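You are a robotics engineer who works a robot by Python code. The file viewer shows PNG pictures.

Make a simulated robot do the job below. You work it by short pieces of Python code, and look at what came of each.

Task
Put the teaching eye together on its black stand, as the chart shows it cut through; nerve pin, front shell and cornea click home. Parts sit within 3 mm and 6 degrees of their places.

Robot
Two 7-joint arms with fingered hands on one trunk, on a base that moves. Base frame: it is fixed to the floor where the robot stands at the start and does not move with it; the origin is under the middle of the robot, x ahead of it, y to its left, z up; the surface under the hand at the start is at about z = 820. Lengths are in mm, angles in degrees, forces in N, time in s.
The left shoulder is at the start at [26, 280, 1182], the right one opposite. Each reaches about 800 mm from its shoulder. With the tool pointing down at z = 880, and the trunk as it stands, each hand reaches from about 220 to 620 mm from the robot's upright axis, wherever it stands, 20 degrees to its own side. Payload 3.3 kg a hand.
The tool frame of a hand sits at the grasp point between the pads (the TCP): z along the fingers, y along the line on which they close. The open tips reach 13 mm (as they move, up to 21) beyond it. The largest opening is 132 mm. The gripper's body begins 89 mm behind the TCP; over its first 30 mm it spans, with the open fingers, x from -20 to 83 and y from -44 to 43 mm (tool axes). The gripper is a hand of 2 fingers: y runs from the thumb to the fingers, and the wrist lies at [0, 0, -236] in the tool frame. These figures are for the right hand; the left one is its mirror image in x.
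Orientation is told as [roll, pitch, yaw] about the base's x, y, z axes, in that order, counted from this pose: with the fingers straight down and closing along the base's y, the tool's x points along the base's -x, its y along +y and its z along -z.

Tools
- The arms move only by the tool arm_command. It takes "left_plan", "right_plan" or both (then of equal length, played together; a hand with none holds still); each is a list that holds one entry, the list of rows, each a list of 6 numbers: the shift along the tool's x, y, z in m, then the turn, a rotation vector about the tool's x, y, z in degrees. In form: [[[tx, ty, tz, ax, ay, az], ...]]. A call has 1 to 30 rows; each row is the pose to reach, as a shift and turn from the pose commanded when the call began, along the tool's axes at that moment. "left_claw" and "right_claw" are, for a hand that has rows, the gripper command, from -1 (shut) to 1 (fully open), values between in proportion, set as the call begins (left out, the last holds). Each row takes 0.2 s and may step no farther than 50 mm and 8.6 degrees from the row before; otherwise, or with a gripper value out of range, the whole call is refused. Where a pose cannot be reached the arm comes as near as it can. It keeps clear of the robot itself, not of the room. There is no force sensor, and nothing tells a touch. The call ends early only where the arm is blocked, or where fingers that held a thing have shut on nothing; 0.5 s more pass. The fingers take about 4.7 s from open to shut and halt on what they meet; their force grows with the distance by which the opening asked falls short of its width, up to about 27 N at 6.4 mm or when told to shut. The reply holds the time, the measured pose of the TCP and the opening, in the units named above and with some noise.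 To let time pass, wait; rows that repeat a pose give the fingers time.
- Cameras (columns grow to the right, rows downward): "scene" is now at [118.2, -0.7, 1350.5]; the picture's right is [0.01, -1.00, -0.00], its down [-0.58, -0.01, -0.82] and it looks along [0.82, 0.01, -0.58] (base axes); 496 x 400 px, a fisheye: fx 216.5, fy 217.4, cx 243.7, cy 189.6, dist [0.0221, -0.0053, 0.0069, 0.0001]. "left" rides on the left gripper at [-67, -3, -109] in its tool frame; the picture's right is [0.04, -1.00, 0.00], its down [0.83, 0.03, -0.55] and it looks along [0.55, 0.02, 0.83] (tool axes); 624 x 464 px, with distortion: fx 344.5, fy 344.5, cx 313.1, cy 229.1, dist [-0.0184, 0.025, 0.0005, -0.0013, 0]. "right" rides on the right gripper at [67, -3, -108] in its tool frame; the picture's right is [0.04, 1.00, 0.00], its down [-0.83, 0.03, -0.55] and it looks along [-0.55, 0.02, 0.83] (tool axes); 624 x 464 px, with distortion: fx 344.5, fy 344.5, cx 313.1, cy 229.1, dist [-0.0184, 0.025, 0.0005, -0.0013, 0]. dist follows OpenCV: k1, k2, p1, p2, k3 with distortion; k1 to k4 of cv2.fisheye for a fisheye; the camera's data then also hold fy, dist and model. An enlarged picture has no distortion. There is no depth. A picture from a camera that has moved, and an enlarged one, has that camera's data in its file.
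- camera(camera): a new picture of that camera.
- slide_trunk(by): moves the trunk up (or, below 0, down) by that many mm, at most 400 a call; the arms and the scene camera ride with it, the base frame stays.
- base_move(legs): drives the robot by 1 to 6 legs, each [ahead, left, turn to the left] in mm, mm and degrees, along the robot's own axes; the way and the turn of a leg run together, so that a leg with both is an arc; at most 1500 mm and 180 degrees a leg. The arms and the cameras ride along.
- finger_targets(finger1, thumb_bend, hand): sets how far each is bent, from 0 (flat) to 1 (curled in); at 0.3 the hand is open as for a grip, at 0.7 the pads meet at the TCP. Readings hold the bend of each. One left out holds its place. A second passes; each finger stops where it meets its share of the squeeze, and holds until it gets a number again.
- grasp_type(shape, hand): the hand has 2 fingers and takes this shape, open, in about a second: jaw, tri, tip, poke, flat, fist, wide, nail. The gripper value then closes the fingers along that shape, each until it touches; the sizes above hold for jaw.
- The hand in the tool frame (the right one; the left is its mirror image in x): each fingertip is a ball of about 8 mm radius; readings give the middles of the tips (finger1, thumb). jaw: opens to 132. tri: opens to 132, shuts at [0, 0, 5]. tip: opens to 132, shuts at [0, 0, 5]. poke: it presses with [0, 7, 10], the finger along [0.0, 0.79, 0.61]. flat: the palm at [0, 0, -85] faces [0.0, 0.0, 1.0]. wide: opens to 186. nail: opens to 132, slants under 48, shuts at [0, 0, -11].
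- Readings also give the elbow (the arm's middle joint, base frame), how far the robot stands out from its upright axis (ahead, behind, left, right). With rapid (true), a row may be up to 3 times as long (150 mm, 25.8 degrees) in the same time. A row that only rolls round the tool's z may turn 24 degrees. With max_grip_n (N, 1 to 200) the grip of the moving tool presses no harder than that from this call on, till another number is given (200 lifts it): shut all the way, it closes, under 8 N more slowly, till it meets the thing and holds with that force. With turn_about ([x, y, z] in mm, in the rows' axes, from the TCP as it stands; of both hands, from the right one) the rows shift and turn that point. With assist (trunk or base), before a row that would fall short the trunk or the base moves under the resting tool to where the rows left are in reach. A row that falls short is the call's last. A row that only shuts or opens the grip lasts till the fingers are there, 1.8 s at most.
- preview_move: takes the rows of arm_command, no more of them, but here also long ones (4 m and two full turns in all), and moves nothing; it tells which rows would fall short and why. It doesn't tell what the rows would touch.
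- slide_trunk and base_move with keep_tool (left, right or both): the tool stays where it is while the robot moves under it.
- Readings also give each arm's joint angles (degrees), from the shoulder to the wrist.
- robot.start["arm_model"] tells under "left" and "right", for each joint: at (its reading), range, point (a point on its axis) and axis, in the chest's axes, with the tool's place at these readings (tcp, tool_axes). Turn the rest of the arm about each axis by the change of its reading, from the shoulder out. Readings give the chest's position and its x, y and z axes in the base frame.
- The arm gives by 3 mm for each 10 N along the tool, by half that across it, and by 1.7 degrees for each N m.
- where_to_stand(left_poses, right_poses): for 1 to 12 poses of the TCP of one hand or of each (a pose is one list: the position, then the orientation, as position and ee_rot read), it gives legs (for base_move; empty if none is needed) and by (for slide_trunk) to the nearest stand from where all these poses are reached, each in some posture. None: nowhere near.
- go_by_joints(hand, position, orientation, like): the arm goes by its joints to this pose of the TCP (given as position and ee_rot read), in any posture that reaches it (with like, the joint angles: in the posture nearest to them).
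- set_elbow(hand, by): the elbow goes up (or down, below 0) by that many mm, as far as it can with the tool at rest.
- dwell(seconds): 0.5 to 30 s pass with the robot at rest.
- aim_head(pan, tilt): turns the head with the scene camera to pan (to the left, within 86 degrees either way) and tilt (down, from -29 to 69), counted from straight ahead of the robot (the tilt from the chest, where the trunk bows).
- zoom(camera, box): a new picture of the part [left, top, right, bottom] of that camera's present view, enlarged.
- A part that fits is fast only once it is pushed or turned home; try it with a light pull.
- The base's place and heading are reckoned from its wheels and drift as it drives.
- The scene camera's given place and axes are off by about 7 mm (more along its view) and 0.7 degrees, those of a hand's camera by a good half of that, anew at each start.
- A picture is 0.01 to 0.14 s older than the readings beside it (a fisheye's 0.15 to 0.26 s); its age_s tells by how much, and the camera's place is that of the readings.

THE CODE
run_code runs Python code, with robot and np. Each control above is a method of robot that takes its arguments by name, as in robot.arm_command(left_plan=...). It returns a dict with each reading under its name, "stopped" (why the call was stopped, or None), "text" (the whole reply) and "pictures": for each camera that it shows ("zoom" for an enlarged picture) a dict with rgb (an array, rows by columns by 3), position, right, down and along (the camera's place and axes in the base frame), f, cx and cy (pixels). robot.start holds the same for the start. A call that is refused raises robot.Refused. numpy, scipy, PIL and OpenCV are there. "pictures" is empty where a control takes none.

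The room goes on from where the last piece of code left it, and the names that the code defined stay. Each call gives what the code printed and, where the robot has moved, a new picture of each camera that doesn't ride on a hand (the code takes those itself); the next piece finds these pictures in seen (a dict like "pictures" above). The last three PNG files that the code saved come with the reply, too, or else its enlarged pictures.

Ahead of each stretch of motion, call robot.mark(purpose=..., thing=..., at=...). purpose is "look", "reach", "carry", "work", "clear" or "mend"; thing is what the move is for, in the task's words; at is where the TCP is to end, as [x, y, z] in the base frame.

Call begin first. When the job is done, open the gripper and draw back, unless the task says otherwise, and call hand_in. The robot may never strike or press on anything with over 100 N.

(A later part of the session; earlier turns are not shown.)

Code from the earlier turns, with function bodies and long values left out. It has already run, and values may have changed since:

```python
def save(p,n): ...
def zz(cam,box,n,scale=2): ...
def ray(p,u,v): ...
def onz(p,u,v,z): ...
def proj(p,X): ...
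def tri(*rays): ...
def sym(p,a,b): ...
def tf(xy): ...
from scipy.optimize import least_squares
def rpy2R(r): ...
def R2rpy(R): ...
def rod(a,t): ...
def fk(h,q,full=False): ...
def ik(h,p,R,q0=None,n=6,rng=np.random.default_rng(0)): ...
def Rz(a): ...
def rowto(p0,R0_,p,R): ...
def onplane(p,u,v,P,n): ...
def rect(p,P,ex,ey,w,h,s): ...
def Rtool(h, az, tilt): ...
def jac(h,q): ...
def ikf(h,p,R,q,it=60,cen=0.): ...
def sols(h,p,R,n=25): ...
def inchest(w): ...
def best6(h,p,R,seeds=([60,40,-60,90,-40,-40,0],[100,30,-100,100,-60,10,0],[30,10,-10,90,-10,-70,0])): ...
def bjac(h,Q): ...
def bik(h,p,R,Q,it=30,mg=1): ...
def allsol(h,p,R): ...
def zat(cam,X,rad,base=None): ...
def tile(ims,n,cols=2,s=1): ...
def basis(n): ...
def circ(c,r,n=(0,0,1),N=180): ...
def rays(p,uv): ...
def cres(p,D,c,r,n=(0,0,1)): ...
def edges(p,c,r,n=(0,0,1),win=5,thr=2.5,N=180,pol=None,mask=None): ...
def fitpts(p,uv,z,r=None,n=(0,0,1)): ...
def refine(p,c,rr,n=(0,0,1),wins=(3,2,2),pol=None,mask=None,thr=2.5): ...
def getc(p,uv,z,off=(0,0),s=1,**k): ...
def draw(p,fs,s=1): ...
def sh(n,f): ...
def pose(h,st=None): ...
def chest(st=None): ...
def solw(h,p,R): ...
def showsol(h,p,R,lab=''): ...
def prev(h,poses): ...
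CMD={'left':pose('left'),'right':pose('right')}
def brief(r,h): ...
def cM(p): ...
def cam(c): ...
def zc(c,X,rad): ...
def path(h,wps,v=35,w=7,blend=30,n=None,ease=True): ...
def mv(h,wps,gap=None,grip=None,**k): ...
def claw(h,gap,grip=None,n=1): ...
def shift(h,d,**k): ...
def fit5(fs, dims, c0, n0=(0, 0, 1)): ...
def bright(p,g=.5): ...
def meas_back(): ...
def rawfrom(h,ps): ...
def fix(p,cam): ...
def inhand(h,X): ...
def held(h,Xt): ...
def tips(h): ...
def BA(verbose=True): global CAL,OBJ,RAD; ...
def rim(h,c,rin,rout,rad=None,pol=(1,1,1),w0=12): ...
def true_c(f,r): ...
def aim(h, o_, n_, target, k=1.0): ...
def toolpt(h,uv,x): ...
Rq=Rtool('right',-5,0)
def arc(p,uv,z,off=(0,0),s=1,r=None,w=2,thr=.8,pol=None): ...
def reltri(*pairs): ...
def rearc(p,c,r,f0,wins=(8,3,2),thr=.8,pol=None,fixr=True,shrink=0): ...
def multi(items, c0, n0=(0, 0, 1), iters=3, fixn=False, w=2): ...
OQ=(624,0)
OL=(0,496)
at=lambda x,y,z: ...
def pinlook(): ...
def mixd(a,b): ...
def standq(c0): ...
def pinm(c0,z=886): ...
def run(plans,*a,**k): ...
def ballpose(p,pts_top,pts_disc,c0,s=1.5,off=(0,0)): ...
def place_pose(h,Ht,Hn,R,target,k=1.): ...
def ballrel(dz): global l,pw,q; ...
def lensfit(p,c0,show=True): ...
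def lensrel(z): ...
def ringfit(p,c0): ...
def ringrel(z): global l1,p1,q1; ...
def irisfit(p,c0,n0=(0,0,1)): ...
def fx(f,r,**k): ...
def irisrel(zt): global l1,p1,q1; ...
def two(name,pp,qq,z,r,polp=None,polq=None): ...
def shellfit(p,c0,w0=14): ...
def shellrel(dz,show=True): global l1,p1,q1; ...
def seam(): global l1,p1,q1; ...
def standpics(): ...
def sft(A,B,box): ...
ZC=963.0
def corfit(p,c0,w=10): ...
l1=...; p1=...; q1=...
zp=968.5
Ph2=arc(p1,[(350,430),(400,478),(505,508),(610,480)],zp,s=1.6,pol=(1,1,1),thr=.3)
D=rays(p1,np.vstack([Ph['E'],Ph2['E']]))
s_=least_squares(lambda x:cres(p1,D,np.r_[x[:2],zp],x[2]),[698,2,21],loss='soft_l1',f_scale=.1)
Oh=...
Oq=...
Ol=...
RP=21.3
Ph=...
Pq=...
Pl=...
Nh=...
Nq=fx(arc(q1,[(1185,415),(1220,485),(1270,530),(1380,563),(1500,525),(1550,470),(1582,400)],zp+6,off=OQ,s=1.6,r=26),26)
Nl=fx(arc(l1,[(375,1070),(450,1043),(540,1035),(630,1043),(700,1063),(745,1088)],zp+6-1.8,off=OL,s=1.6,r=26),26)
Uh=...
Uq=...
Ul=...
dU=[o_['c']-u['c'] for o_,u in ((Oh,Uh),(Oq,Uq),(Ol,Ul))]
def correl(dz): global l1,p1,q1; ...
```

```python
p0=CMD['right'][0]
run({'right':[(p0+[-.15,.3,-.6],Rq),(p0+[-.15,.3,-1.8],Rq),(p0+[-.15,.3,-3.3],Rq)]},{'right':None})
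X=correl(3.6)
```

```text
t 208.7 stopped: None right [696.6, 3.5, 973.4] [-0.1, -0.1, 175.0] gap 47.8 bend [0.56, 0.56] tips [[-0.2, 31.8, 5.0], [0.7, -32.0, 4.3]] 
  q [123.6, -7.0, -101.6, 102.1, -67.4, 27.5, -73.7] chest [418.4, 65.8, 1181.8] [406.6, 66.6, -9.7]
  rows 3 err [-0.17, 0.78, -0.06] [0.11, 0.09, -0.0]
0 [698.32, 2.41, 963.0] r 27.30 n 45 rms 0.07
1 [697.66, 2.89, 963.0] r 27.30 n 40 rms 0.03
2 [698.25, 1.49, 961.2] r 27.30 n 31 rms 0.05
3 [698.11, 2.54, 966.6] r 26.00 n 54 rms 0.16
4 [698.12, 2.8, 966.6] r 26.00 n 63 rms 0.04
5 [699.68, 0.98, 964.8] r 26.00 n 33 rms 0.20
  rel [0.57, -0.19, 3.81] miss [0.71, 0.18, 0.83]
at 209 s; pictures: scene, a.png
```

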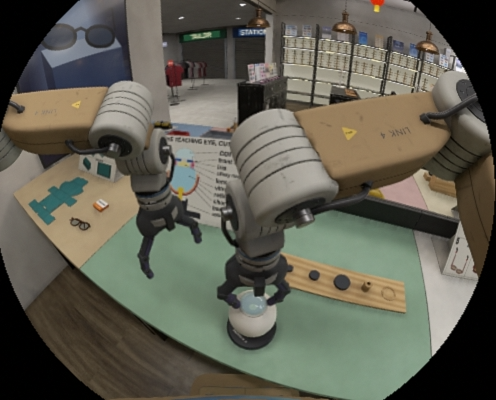

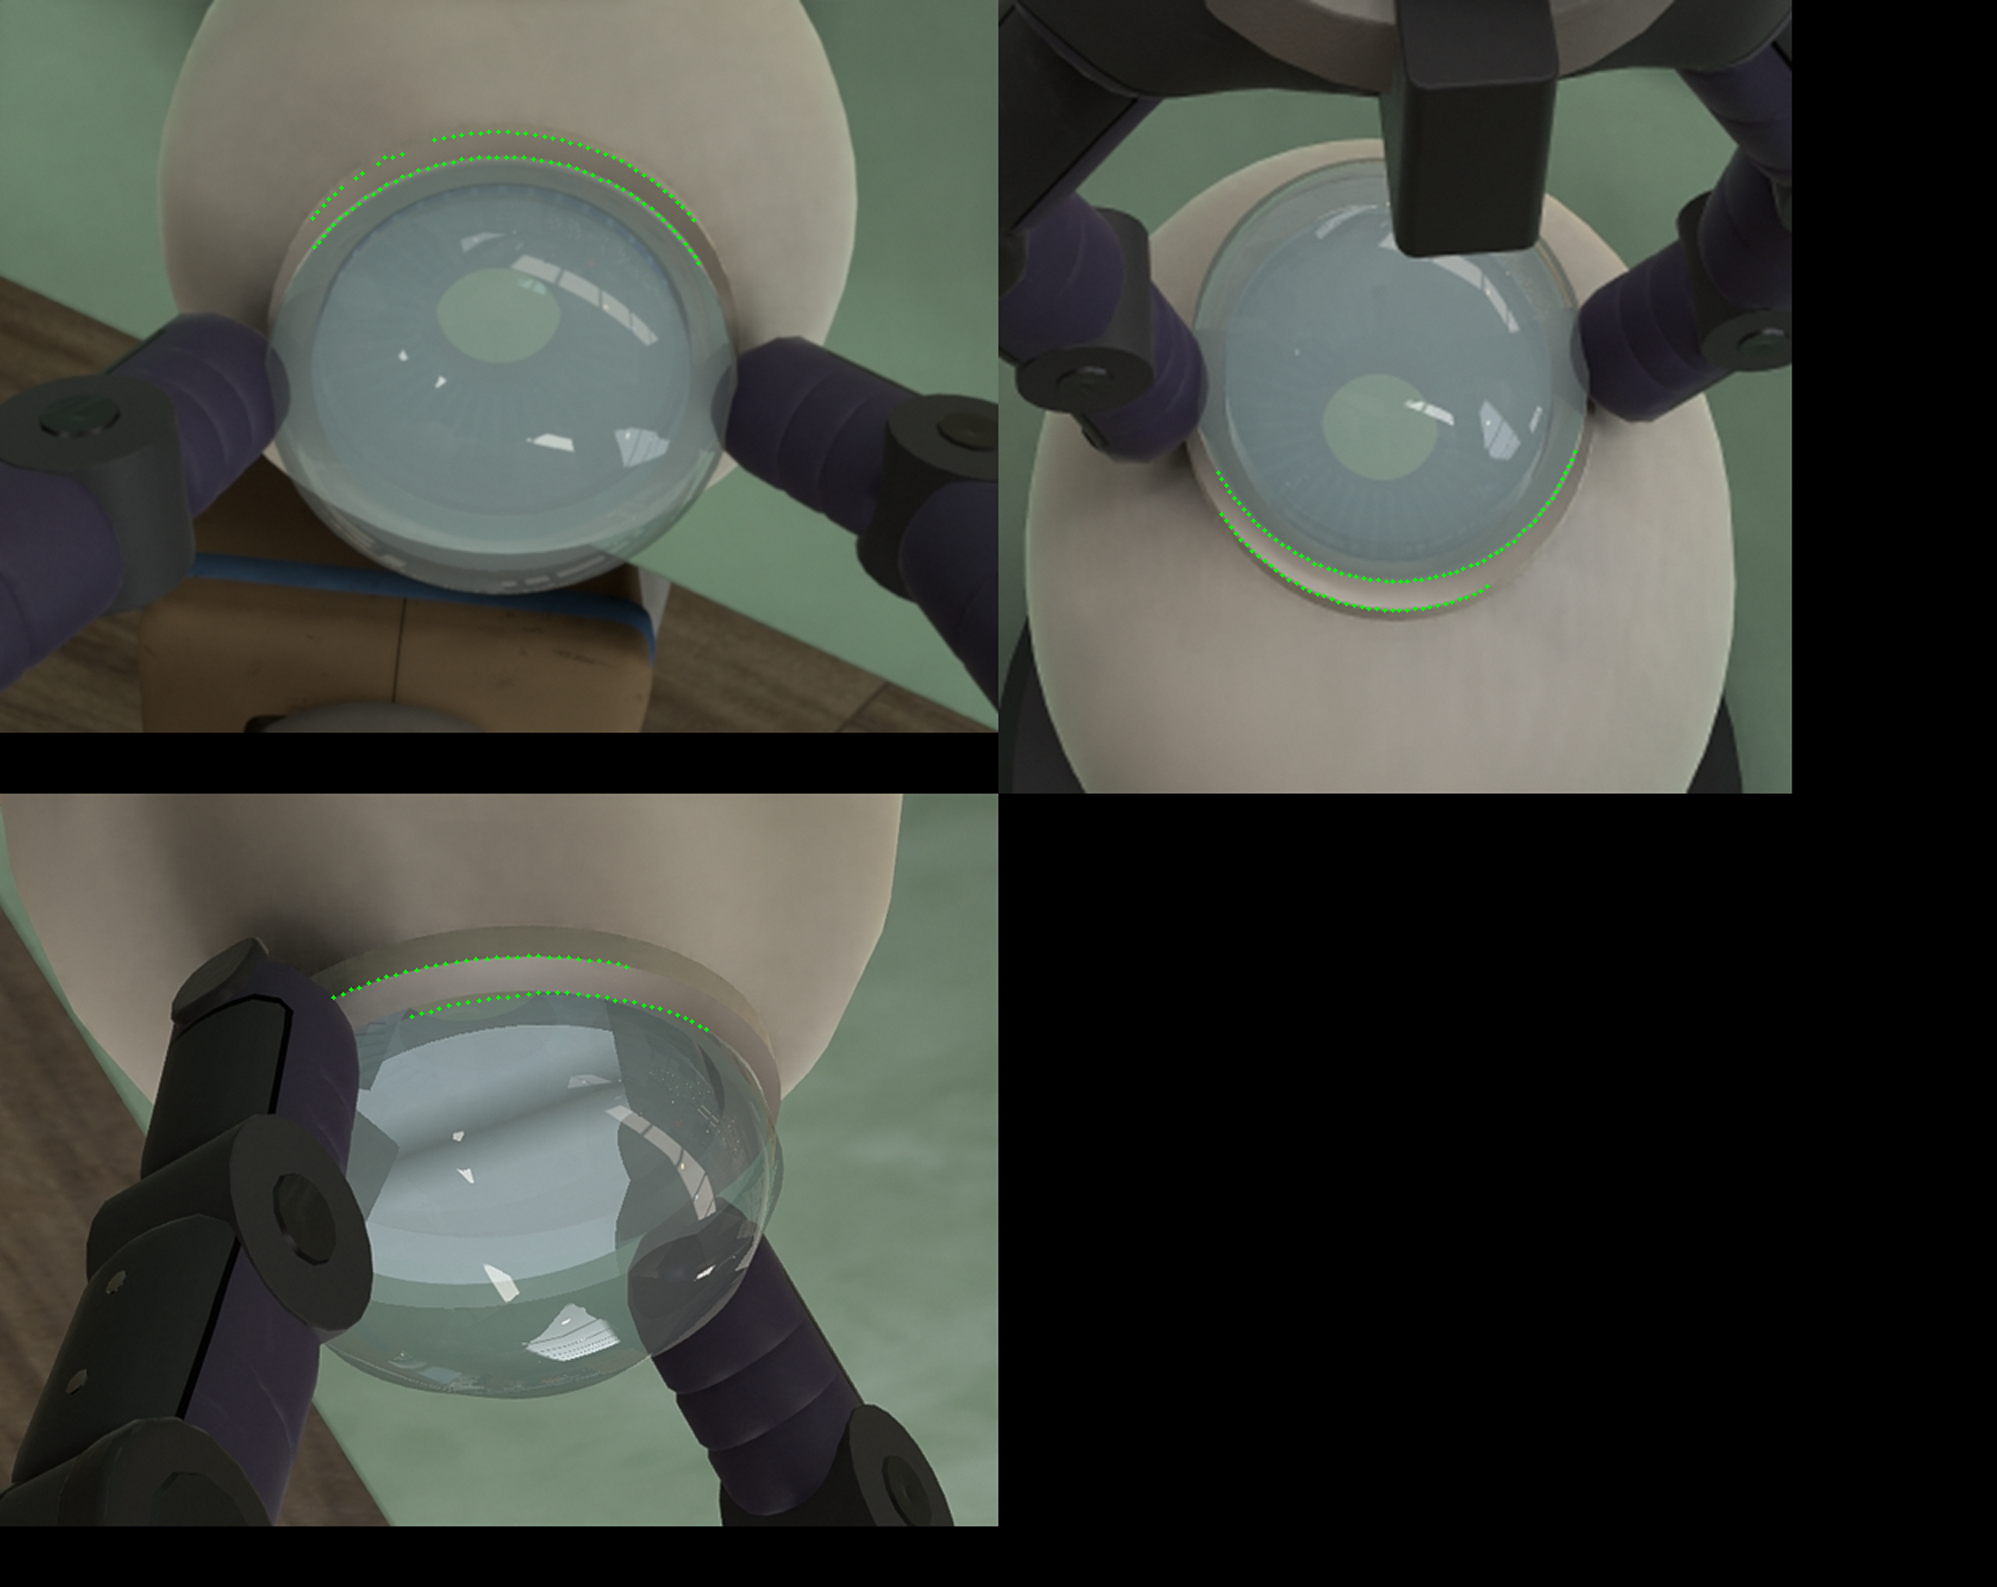

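```python
robot.mark(purpose='clear',thing='cornea',at=[float(x) for x in CMD['right'][0]])
pg=CMD['right'][0].copy()
claw('right',61,grip=200)
p1=zc('right',[698,2.5,965],42); q1=zc('scene',[698,2.5,965],44); l1=zc('left',[698,2.5,963],32)
tile([p1,q1,l1],'a.png',s=1.6); l_rest=l1
```

```text
t 209.6 stopped: None right [696.4, 3.4, 973.4] [-0.1, -0.1, 175.0] gap 60.7 bend [0.52, 0.52] tips [[-0.3, 38.4, 5.9], [0.4, -38.6, 5.2]] 
  q [123.6, -7.0, -101.6, 102.1, -67.4, 27.4, -73.7] chest [418.3, 65.8, 1181.8] [406.6, 66.6, -9.7]
  rows 1 err [-0.37, 0.68, -0.06] [0.11, 0.09, -0.0]
at 210 s; pictures: scene, a.png
```

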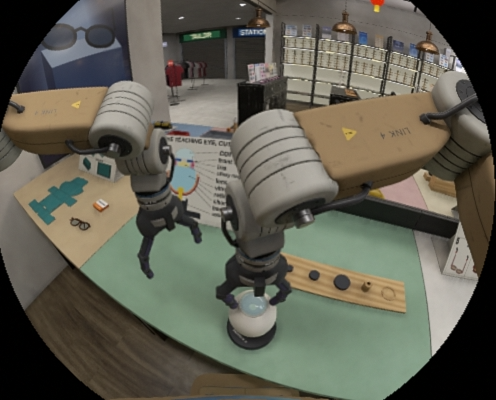

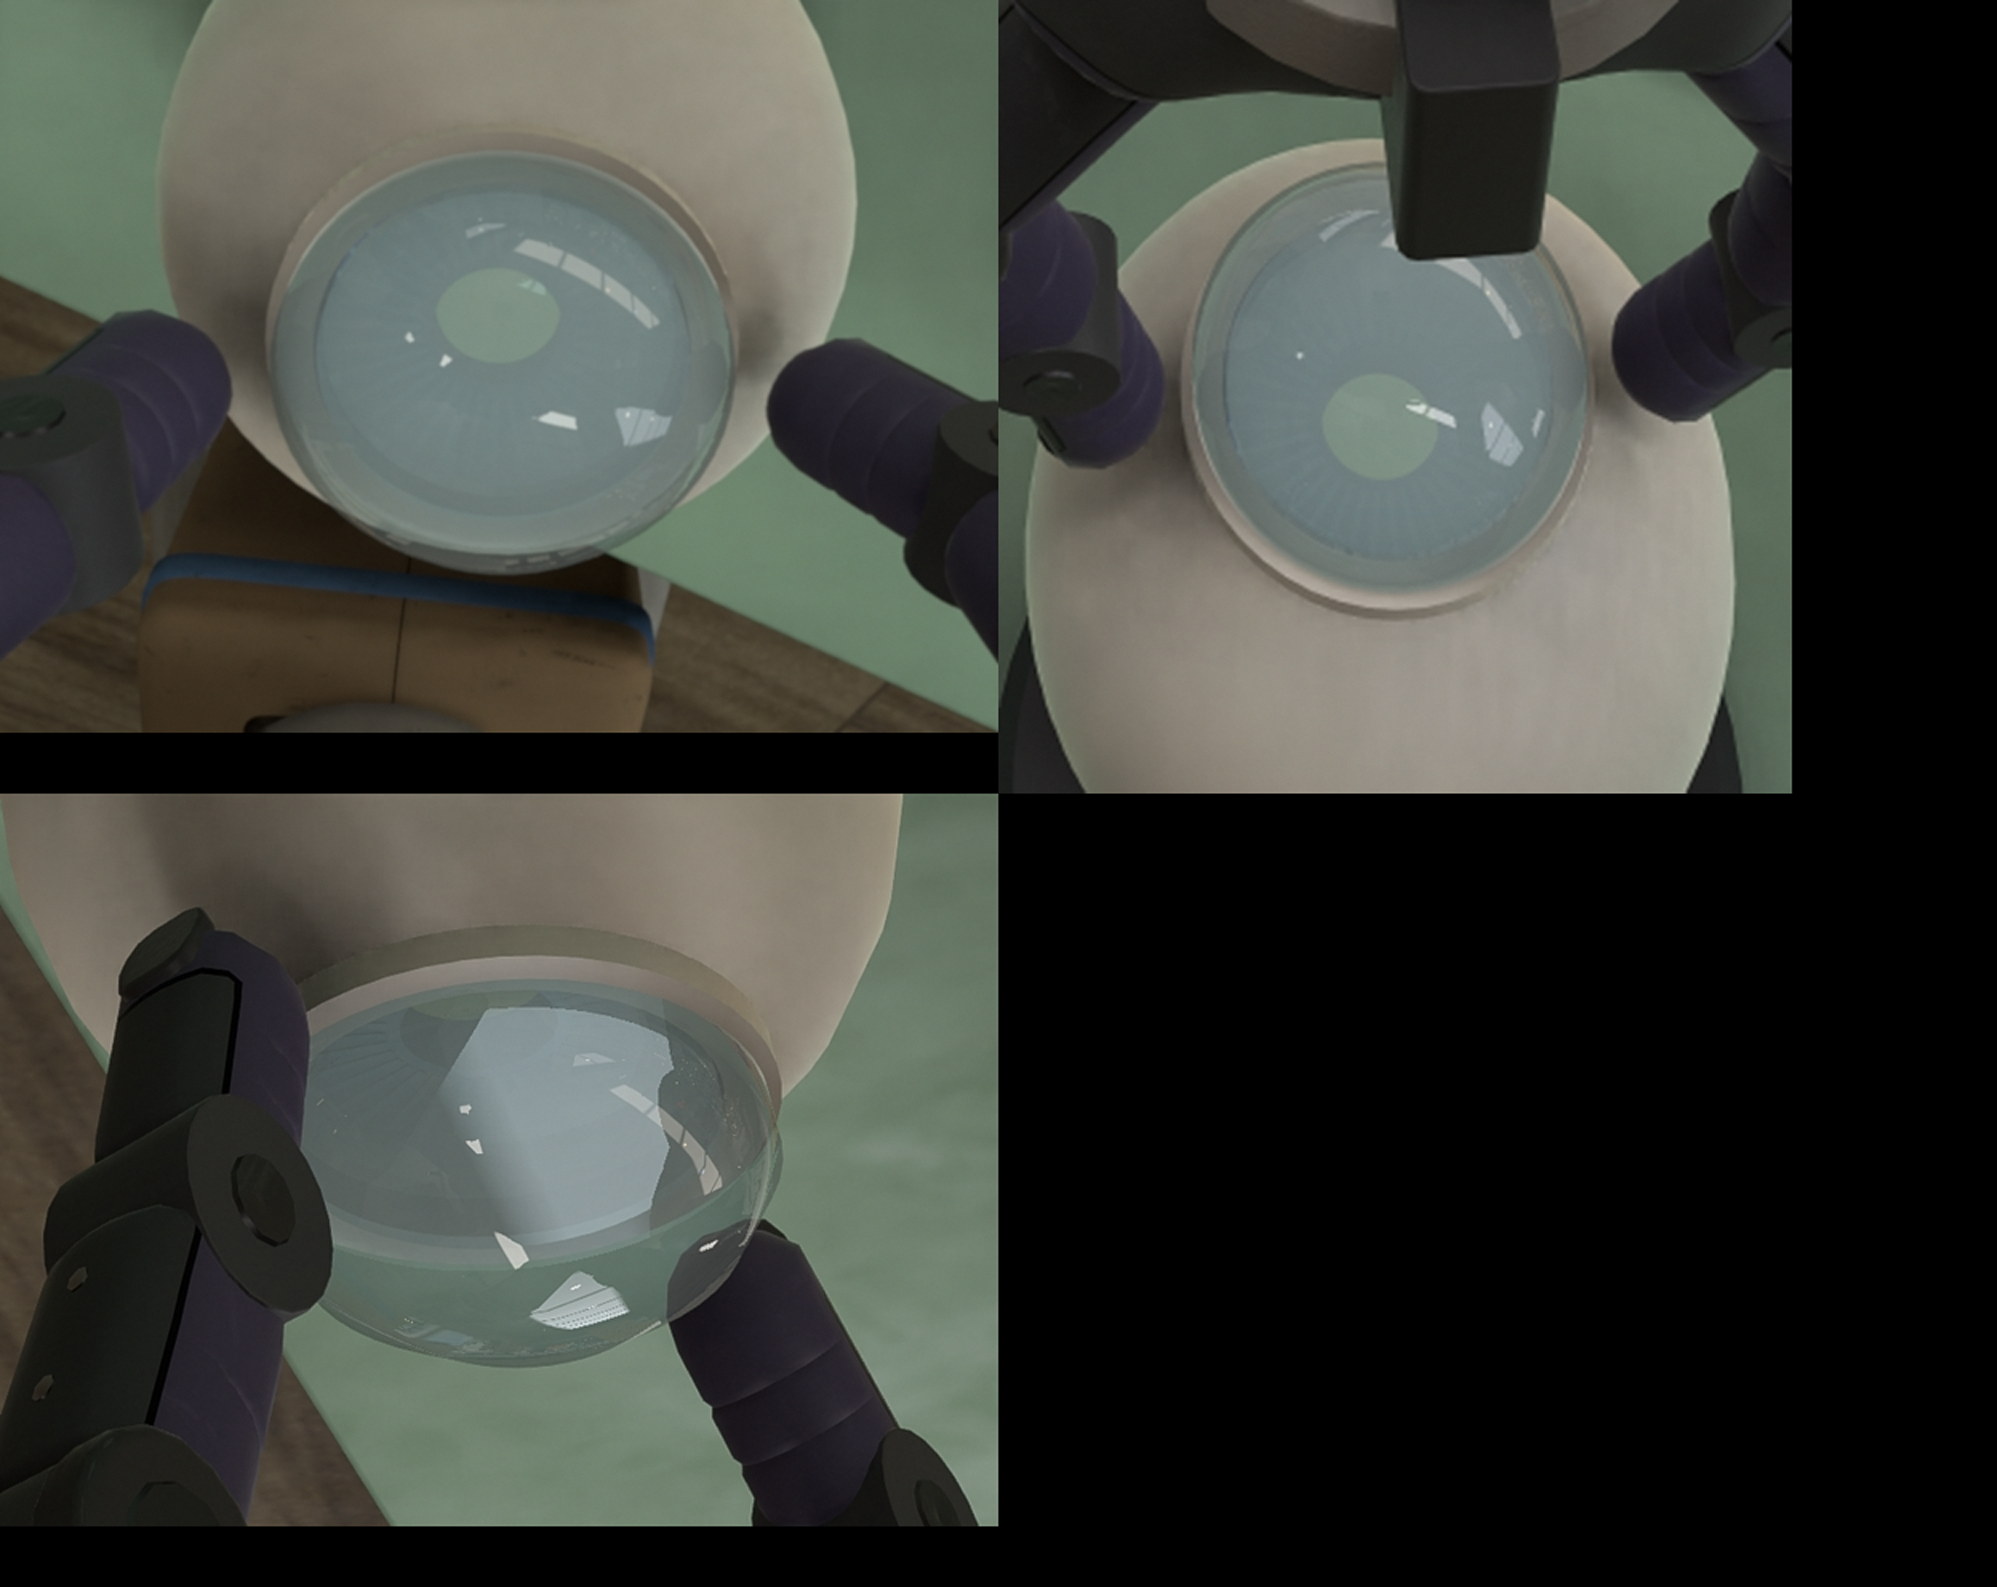

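```python
X=correl(1.6)
pc0=np.array([697.5,2.6,988.4])   # commanded pose at which the tips would just touch the seated dome
robot.mark(purpose='reach',thing='cornea',at=[float(x) for x in pc0+[0,0,4]])
run({'right':[(pg+[0,0,9],Rq),(pc0+[0,0,3],Rq),(pc0+[0,0,6],Rq),(pc0+[0,0,6.5],Rq),(pc0+[0,0,5.5],Rq),(pc0+[0,0,4],Rq)]},{'right':22})
p1=zc('right',[698,2.5,975],42); q1=zc('scene',[698,2.5,972],44); l1=zc('left',[698,2.5,970],32)
tile([p1,q1,l1],'a.png',s=1.6)
```

```text
0 [698.35, 2.49, 963.0] r 27.30 n 47 rms 0.07
1 [697.56, 2.89, 963.0] r 27.30 n 40 rms 0.04
2 [698.4, 1.54, 961.2] r 27.30 n 31 rms 0.04
3 [698.18, 2.39, 964.6] r 26.00 n 55 rms 0.09
4 [697.51, 2.78, 964.6] r 26.00 n 63 rms 0.10
5 [698.55, 1.59, 962.8] r 26.00 n 36 rms 0.05
  rel [-0.1, -0.09, 1.63] miss [0.13, 0.08, 0.11]
t 211.3 stopped: None right [698.0, 2.4, 992.4] [-0.1, 0.0, 175.0] gap 21.3 bend [0.64, 0.63] tips [[0.2, 19.1, 5.1], [0.6, -19.6, 4.8]] 
  q [125.9, -6.4, -100.2, 101.2, -68.6, 30.3, -74.8] chest [418.2, 65.8, 1181.8] [406.6, 66.6, -9.7]
  rows 6 err [0.5, -0.2, 0.0] [0.1, -0.01, 0.0]
at 211 s; pictures: scene, a.png
```

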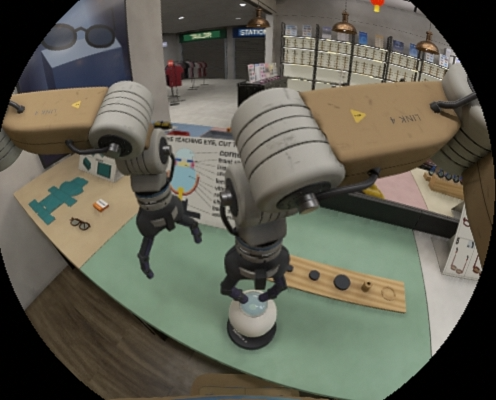

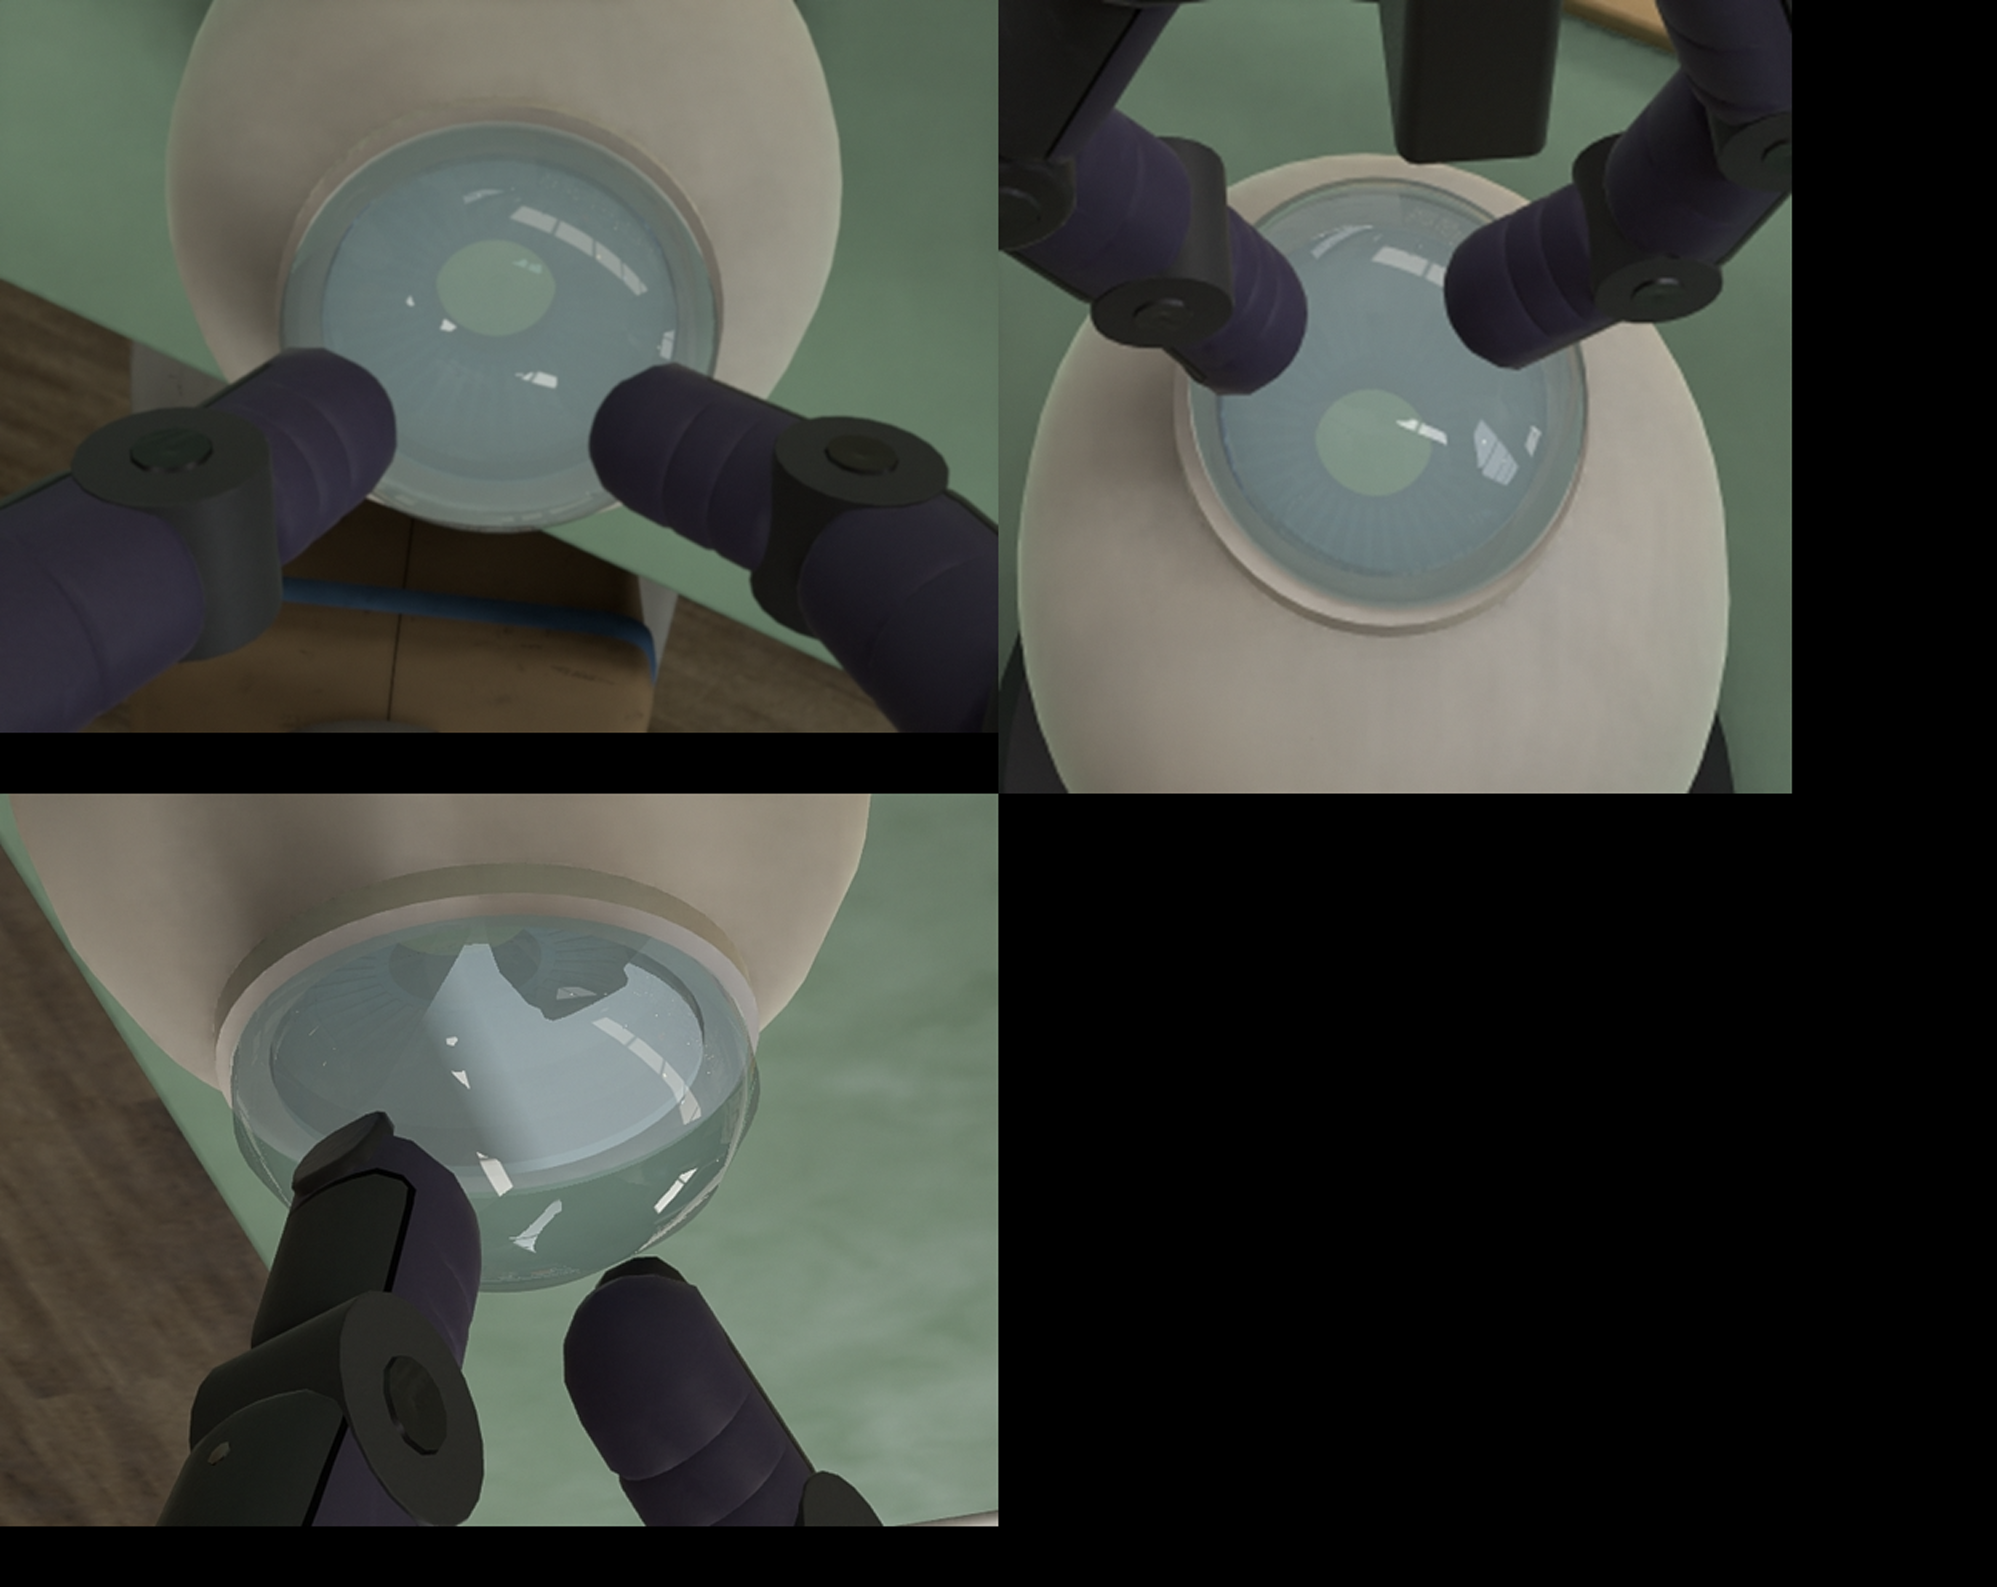

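```python
def corseat(dz):
    global p1,q1,l1
    q1=zc('scene',[698,2.5,965],44); l1=zc('left',[698,2.5,963],32); p1=zc('right',[698,2.5,965],46)
    U=[rearc(q1,Uq['c'],27.3,Uq,pol=(-1,-1,-1),thr=.5,wins=(4,2,2)),rearc(l1,Ul['c'],27.3,Ul,pol=(-1,-.5,-1),wins=(5,2,2),thr=.4,shrink=.1)]
    C=[u['c']+d for u,d in zip(U,dU[1:])]
    N=[rearc(p,c+[0,0,dz],26,f,pol=(1,0,-1),wins=(7,3,2),thr=.4,shrink=.1) for p,c,f in zip((q1,l1),C,(Nq,Nl))]
    for k,f in enumerate(U+N): sh(k,f)
    X=reltri(*zip(N,C))
    l3=zc('left',[698,2.5,905],56)
    tile([p1,q1,l1,l3],'a.png',s=1.6); return X
robot.mark(purpose='work',thing='cornea',at=[float(x) for x in pc0+[0,0,-4]])
mv('right',[(pc0+[0,0,-10.5],Rq)],n=6)
X=corseat(.6)
```

```text
t 213.0 stopped: None right [697.4, 2.1, 988.0] [-0.1, 0.2, 174.9] gap 26.6 bend [0.63, 0.63] tips [[-0.1, 20.1, 3.9], [0.7, -18.7, 4.2]] 
  q [125.2, -6.6, -100.7, 101.1, -68.4, 29.6, -74.7] chest [417.0, 65.7, 1182.4] [406.6, 66.6, -9.7]
  rows 6 err [-0.1, -0.5, 10.1] [0.08, -0.21, -0.1]
0 [697.83, 3.04, 963.0] r 27.30 n 39 rms 0.03
1 [699.04, 1.76, 961.2] r 27.30 n 31 rms 0.06
2 [697.83, 3.09, 963.6] r 26.00 n 63 rms 0.10
3 [699.45, 2.19, 961.8] r 26.00 n 37 rms 0.04
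  rel [0.07, 0.07, 0.41] miss [0.07, 0.07]
at 213 s; pictures: scene, a.png
```

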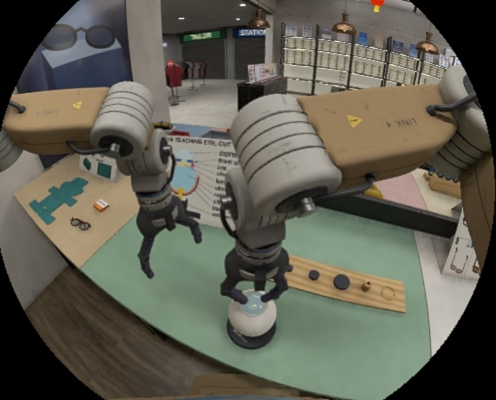

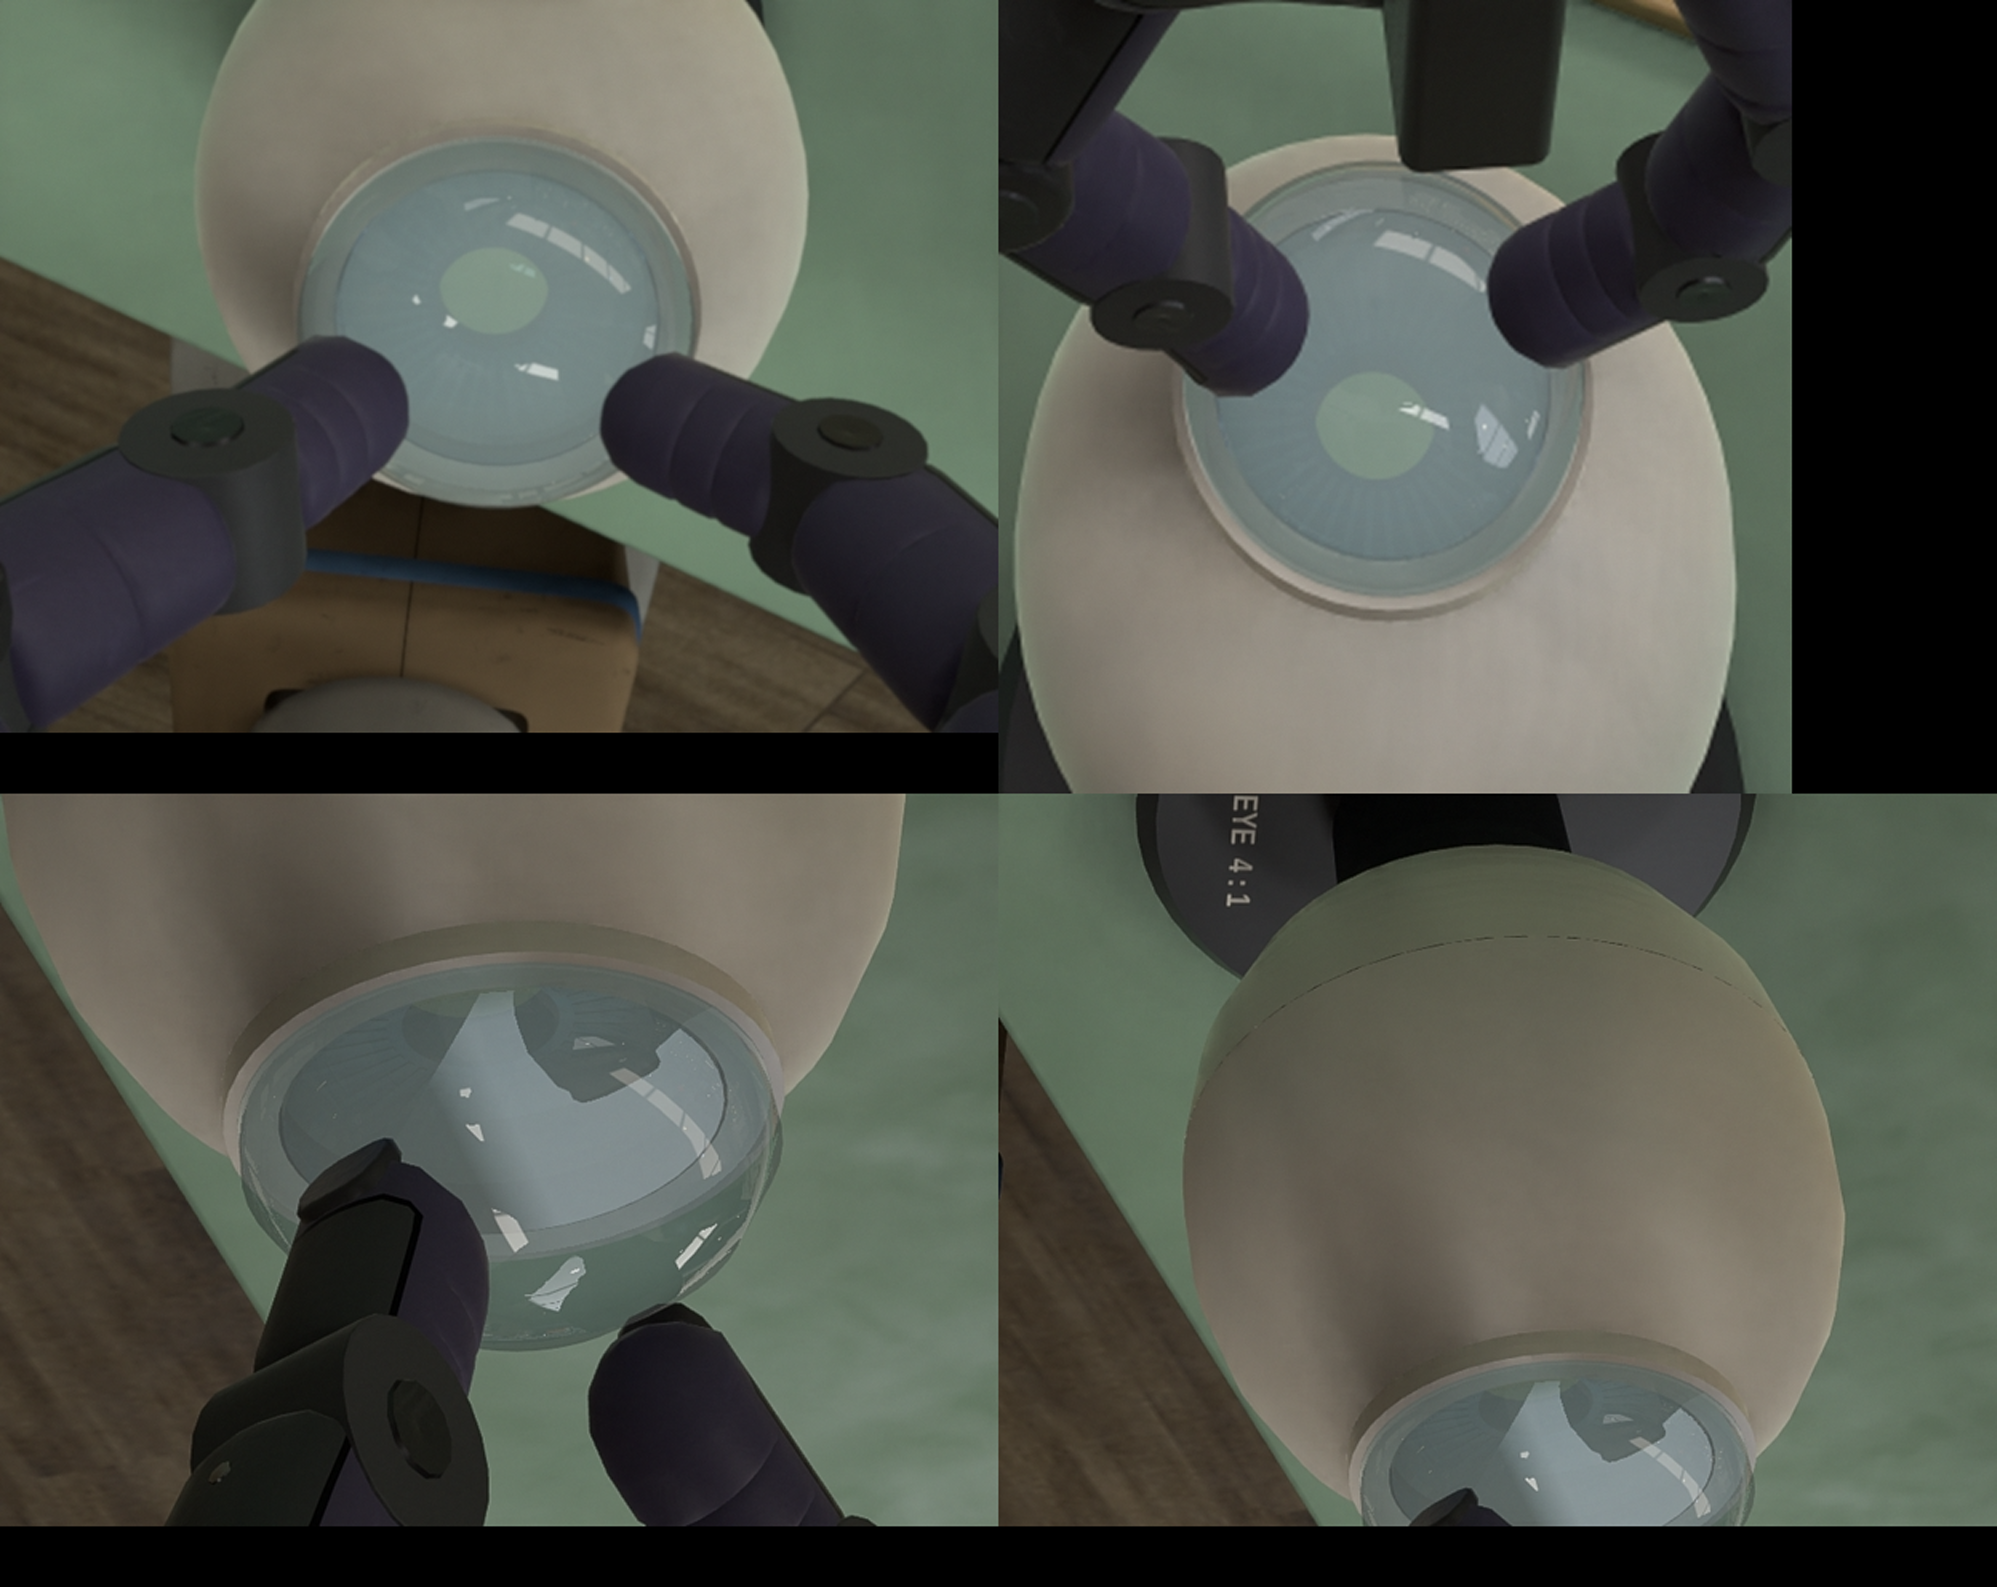

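```python
pq=np.array([697.4,2.6,971.2])
robot.mark(purpose='reach',thing='cornea',at=[float(x) for x in pq])
mv('right',[(pc0+[0,0,3],Rq)],n=3)
X=corseat(.4)
if X[2]<.8:
    zs=[991.4,991,990,988,985,981,976,972.5,971.2]
    run({'right':[(np.array([697.4,2.6,z]),Rq) for z in zs]},{'right':60})
    X=corseat(.4)
    u=rearc(p1,Uh['c'],27.3,Uh,pol=(0,1,0),thr=.3,wins=(6,3,2)); sh('collar in hand cam',u); print(tips('right'))
```

```text
t 214.1 stopped: None right [699.0, 0.8, 991.5] [0.0, 0.1, 175.0] gap 16.1 bend [0.63, 0.64] tips [[0.0, 18.7, 7.2], [-0.1, -19.6, 5.1]] 
  q [125.8, -6.5, -100.3, 101.1, -68.7, 30.2, -74.8] chest [418.4, 64.6, 1182.3] [406.6, 66.7, -9.7]
  rows 3 err [1.5, -1.8, 0.1] [-0.01, -0.1, 0.0]
0 [697.74, 2.8, 963.0] r 27.30 n 40 rms 0.03
1 [698.28, 1.68, 961.2] r 27.30 n 31 rms 0.04
2 [697.82, 2.83, 963.4] r 26.00 n 63 rms 0.09
3 [698.54, 1.82, 961.6] r 26.00 n 37 rms 0.05
  rel [0.11, 0.05, 0.37] miss [0.03, 0.03]
t 216.6 stopped: None right [697.1, 3.4, 971.7] [-0.1, 0.1, 175.0] gap 59.4 bend [0.52, 0.52] tips [[-0.2, 38.4, 5.2], [0.3, -38.1, 4.5]] 
  q [124.3, -7.1, -102.7, 102.4, -65.9, 27.7, -73.3] chest [418.1, 64.6, 1180.6] [406.6, 66.6, -9.7]
  rows 9 err [-0.3, 0.8, 0.5] [0.09, -0.11, 0.0]
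0 [697.54, 2.87, 963.0] r 27.30 n 40 rms 0.03
1 [698.78, 1.64, 961.2] r 27.30 n 31 rms 0.06
2 [697.62, 2.89, 963.4] r 26.00 n 63 rms 0.10
3 [699.01, 1.83, 961.6] r 26.00 n 37 rms 0.05
  rel [0.09, 0.07, 0.38] miss [0.06, 0.06]
collar in hand cam [698.78, 2.43, 963.0] r 27.30 n 43 rms 0.08
[[693.9 -35.6 966. ]
 [701.   40.5 966.7]]
at 217 s; pictures: scene, a.png
```

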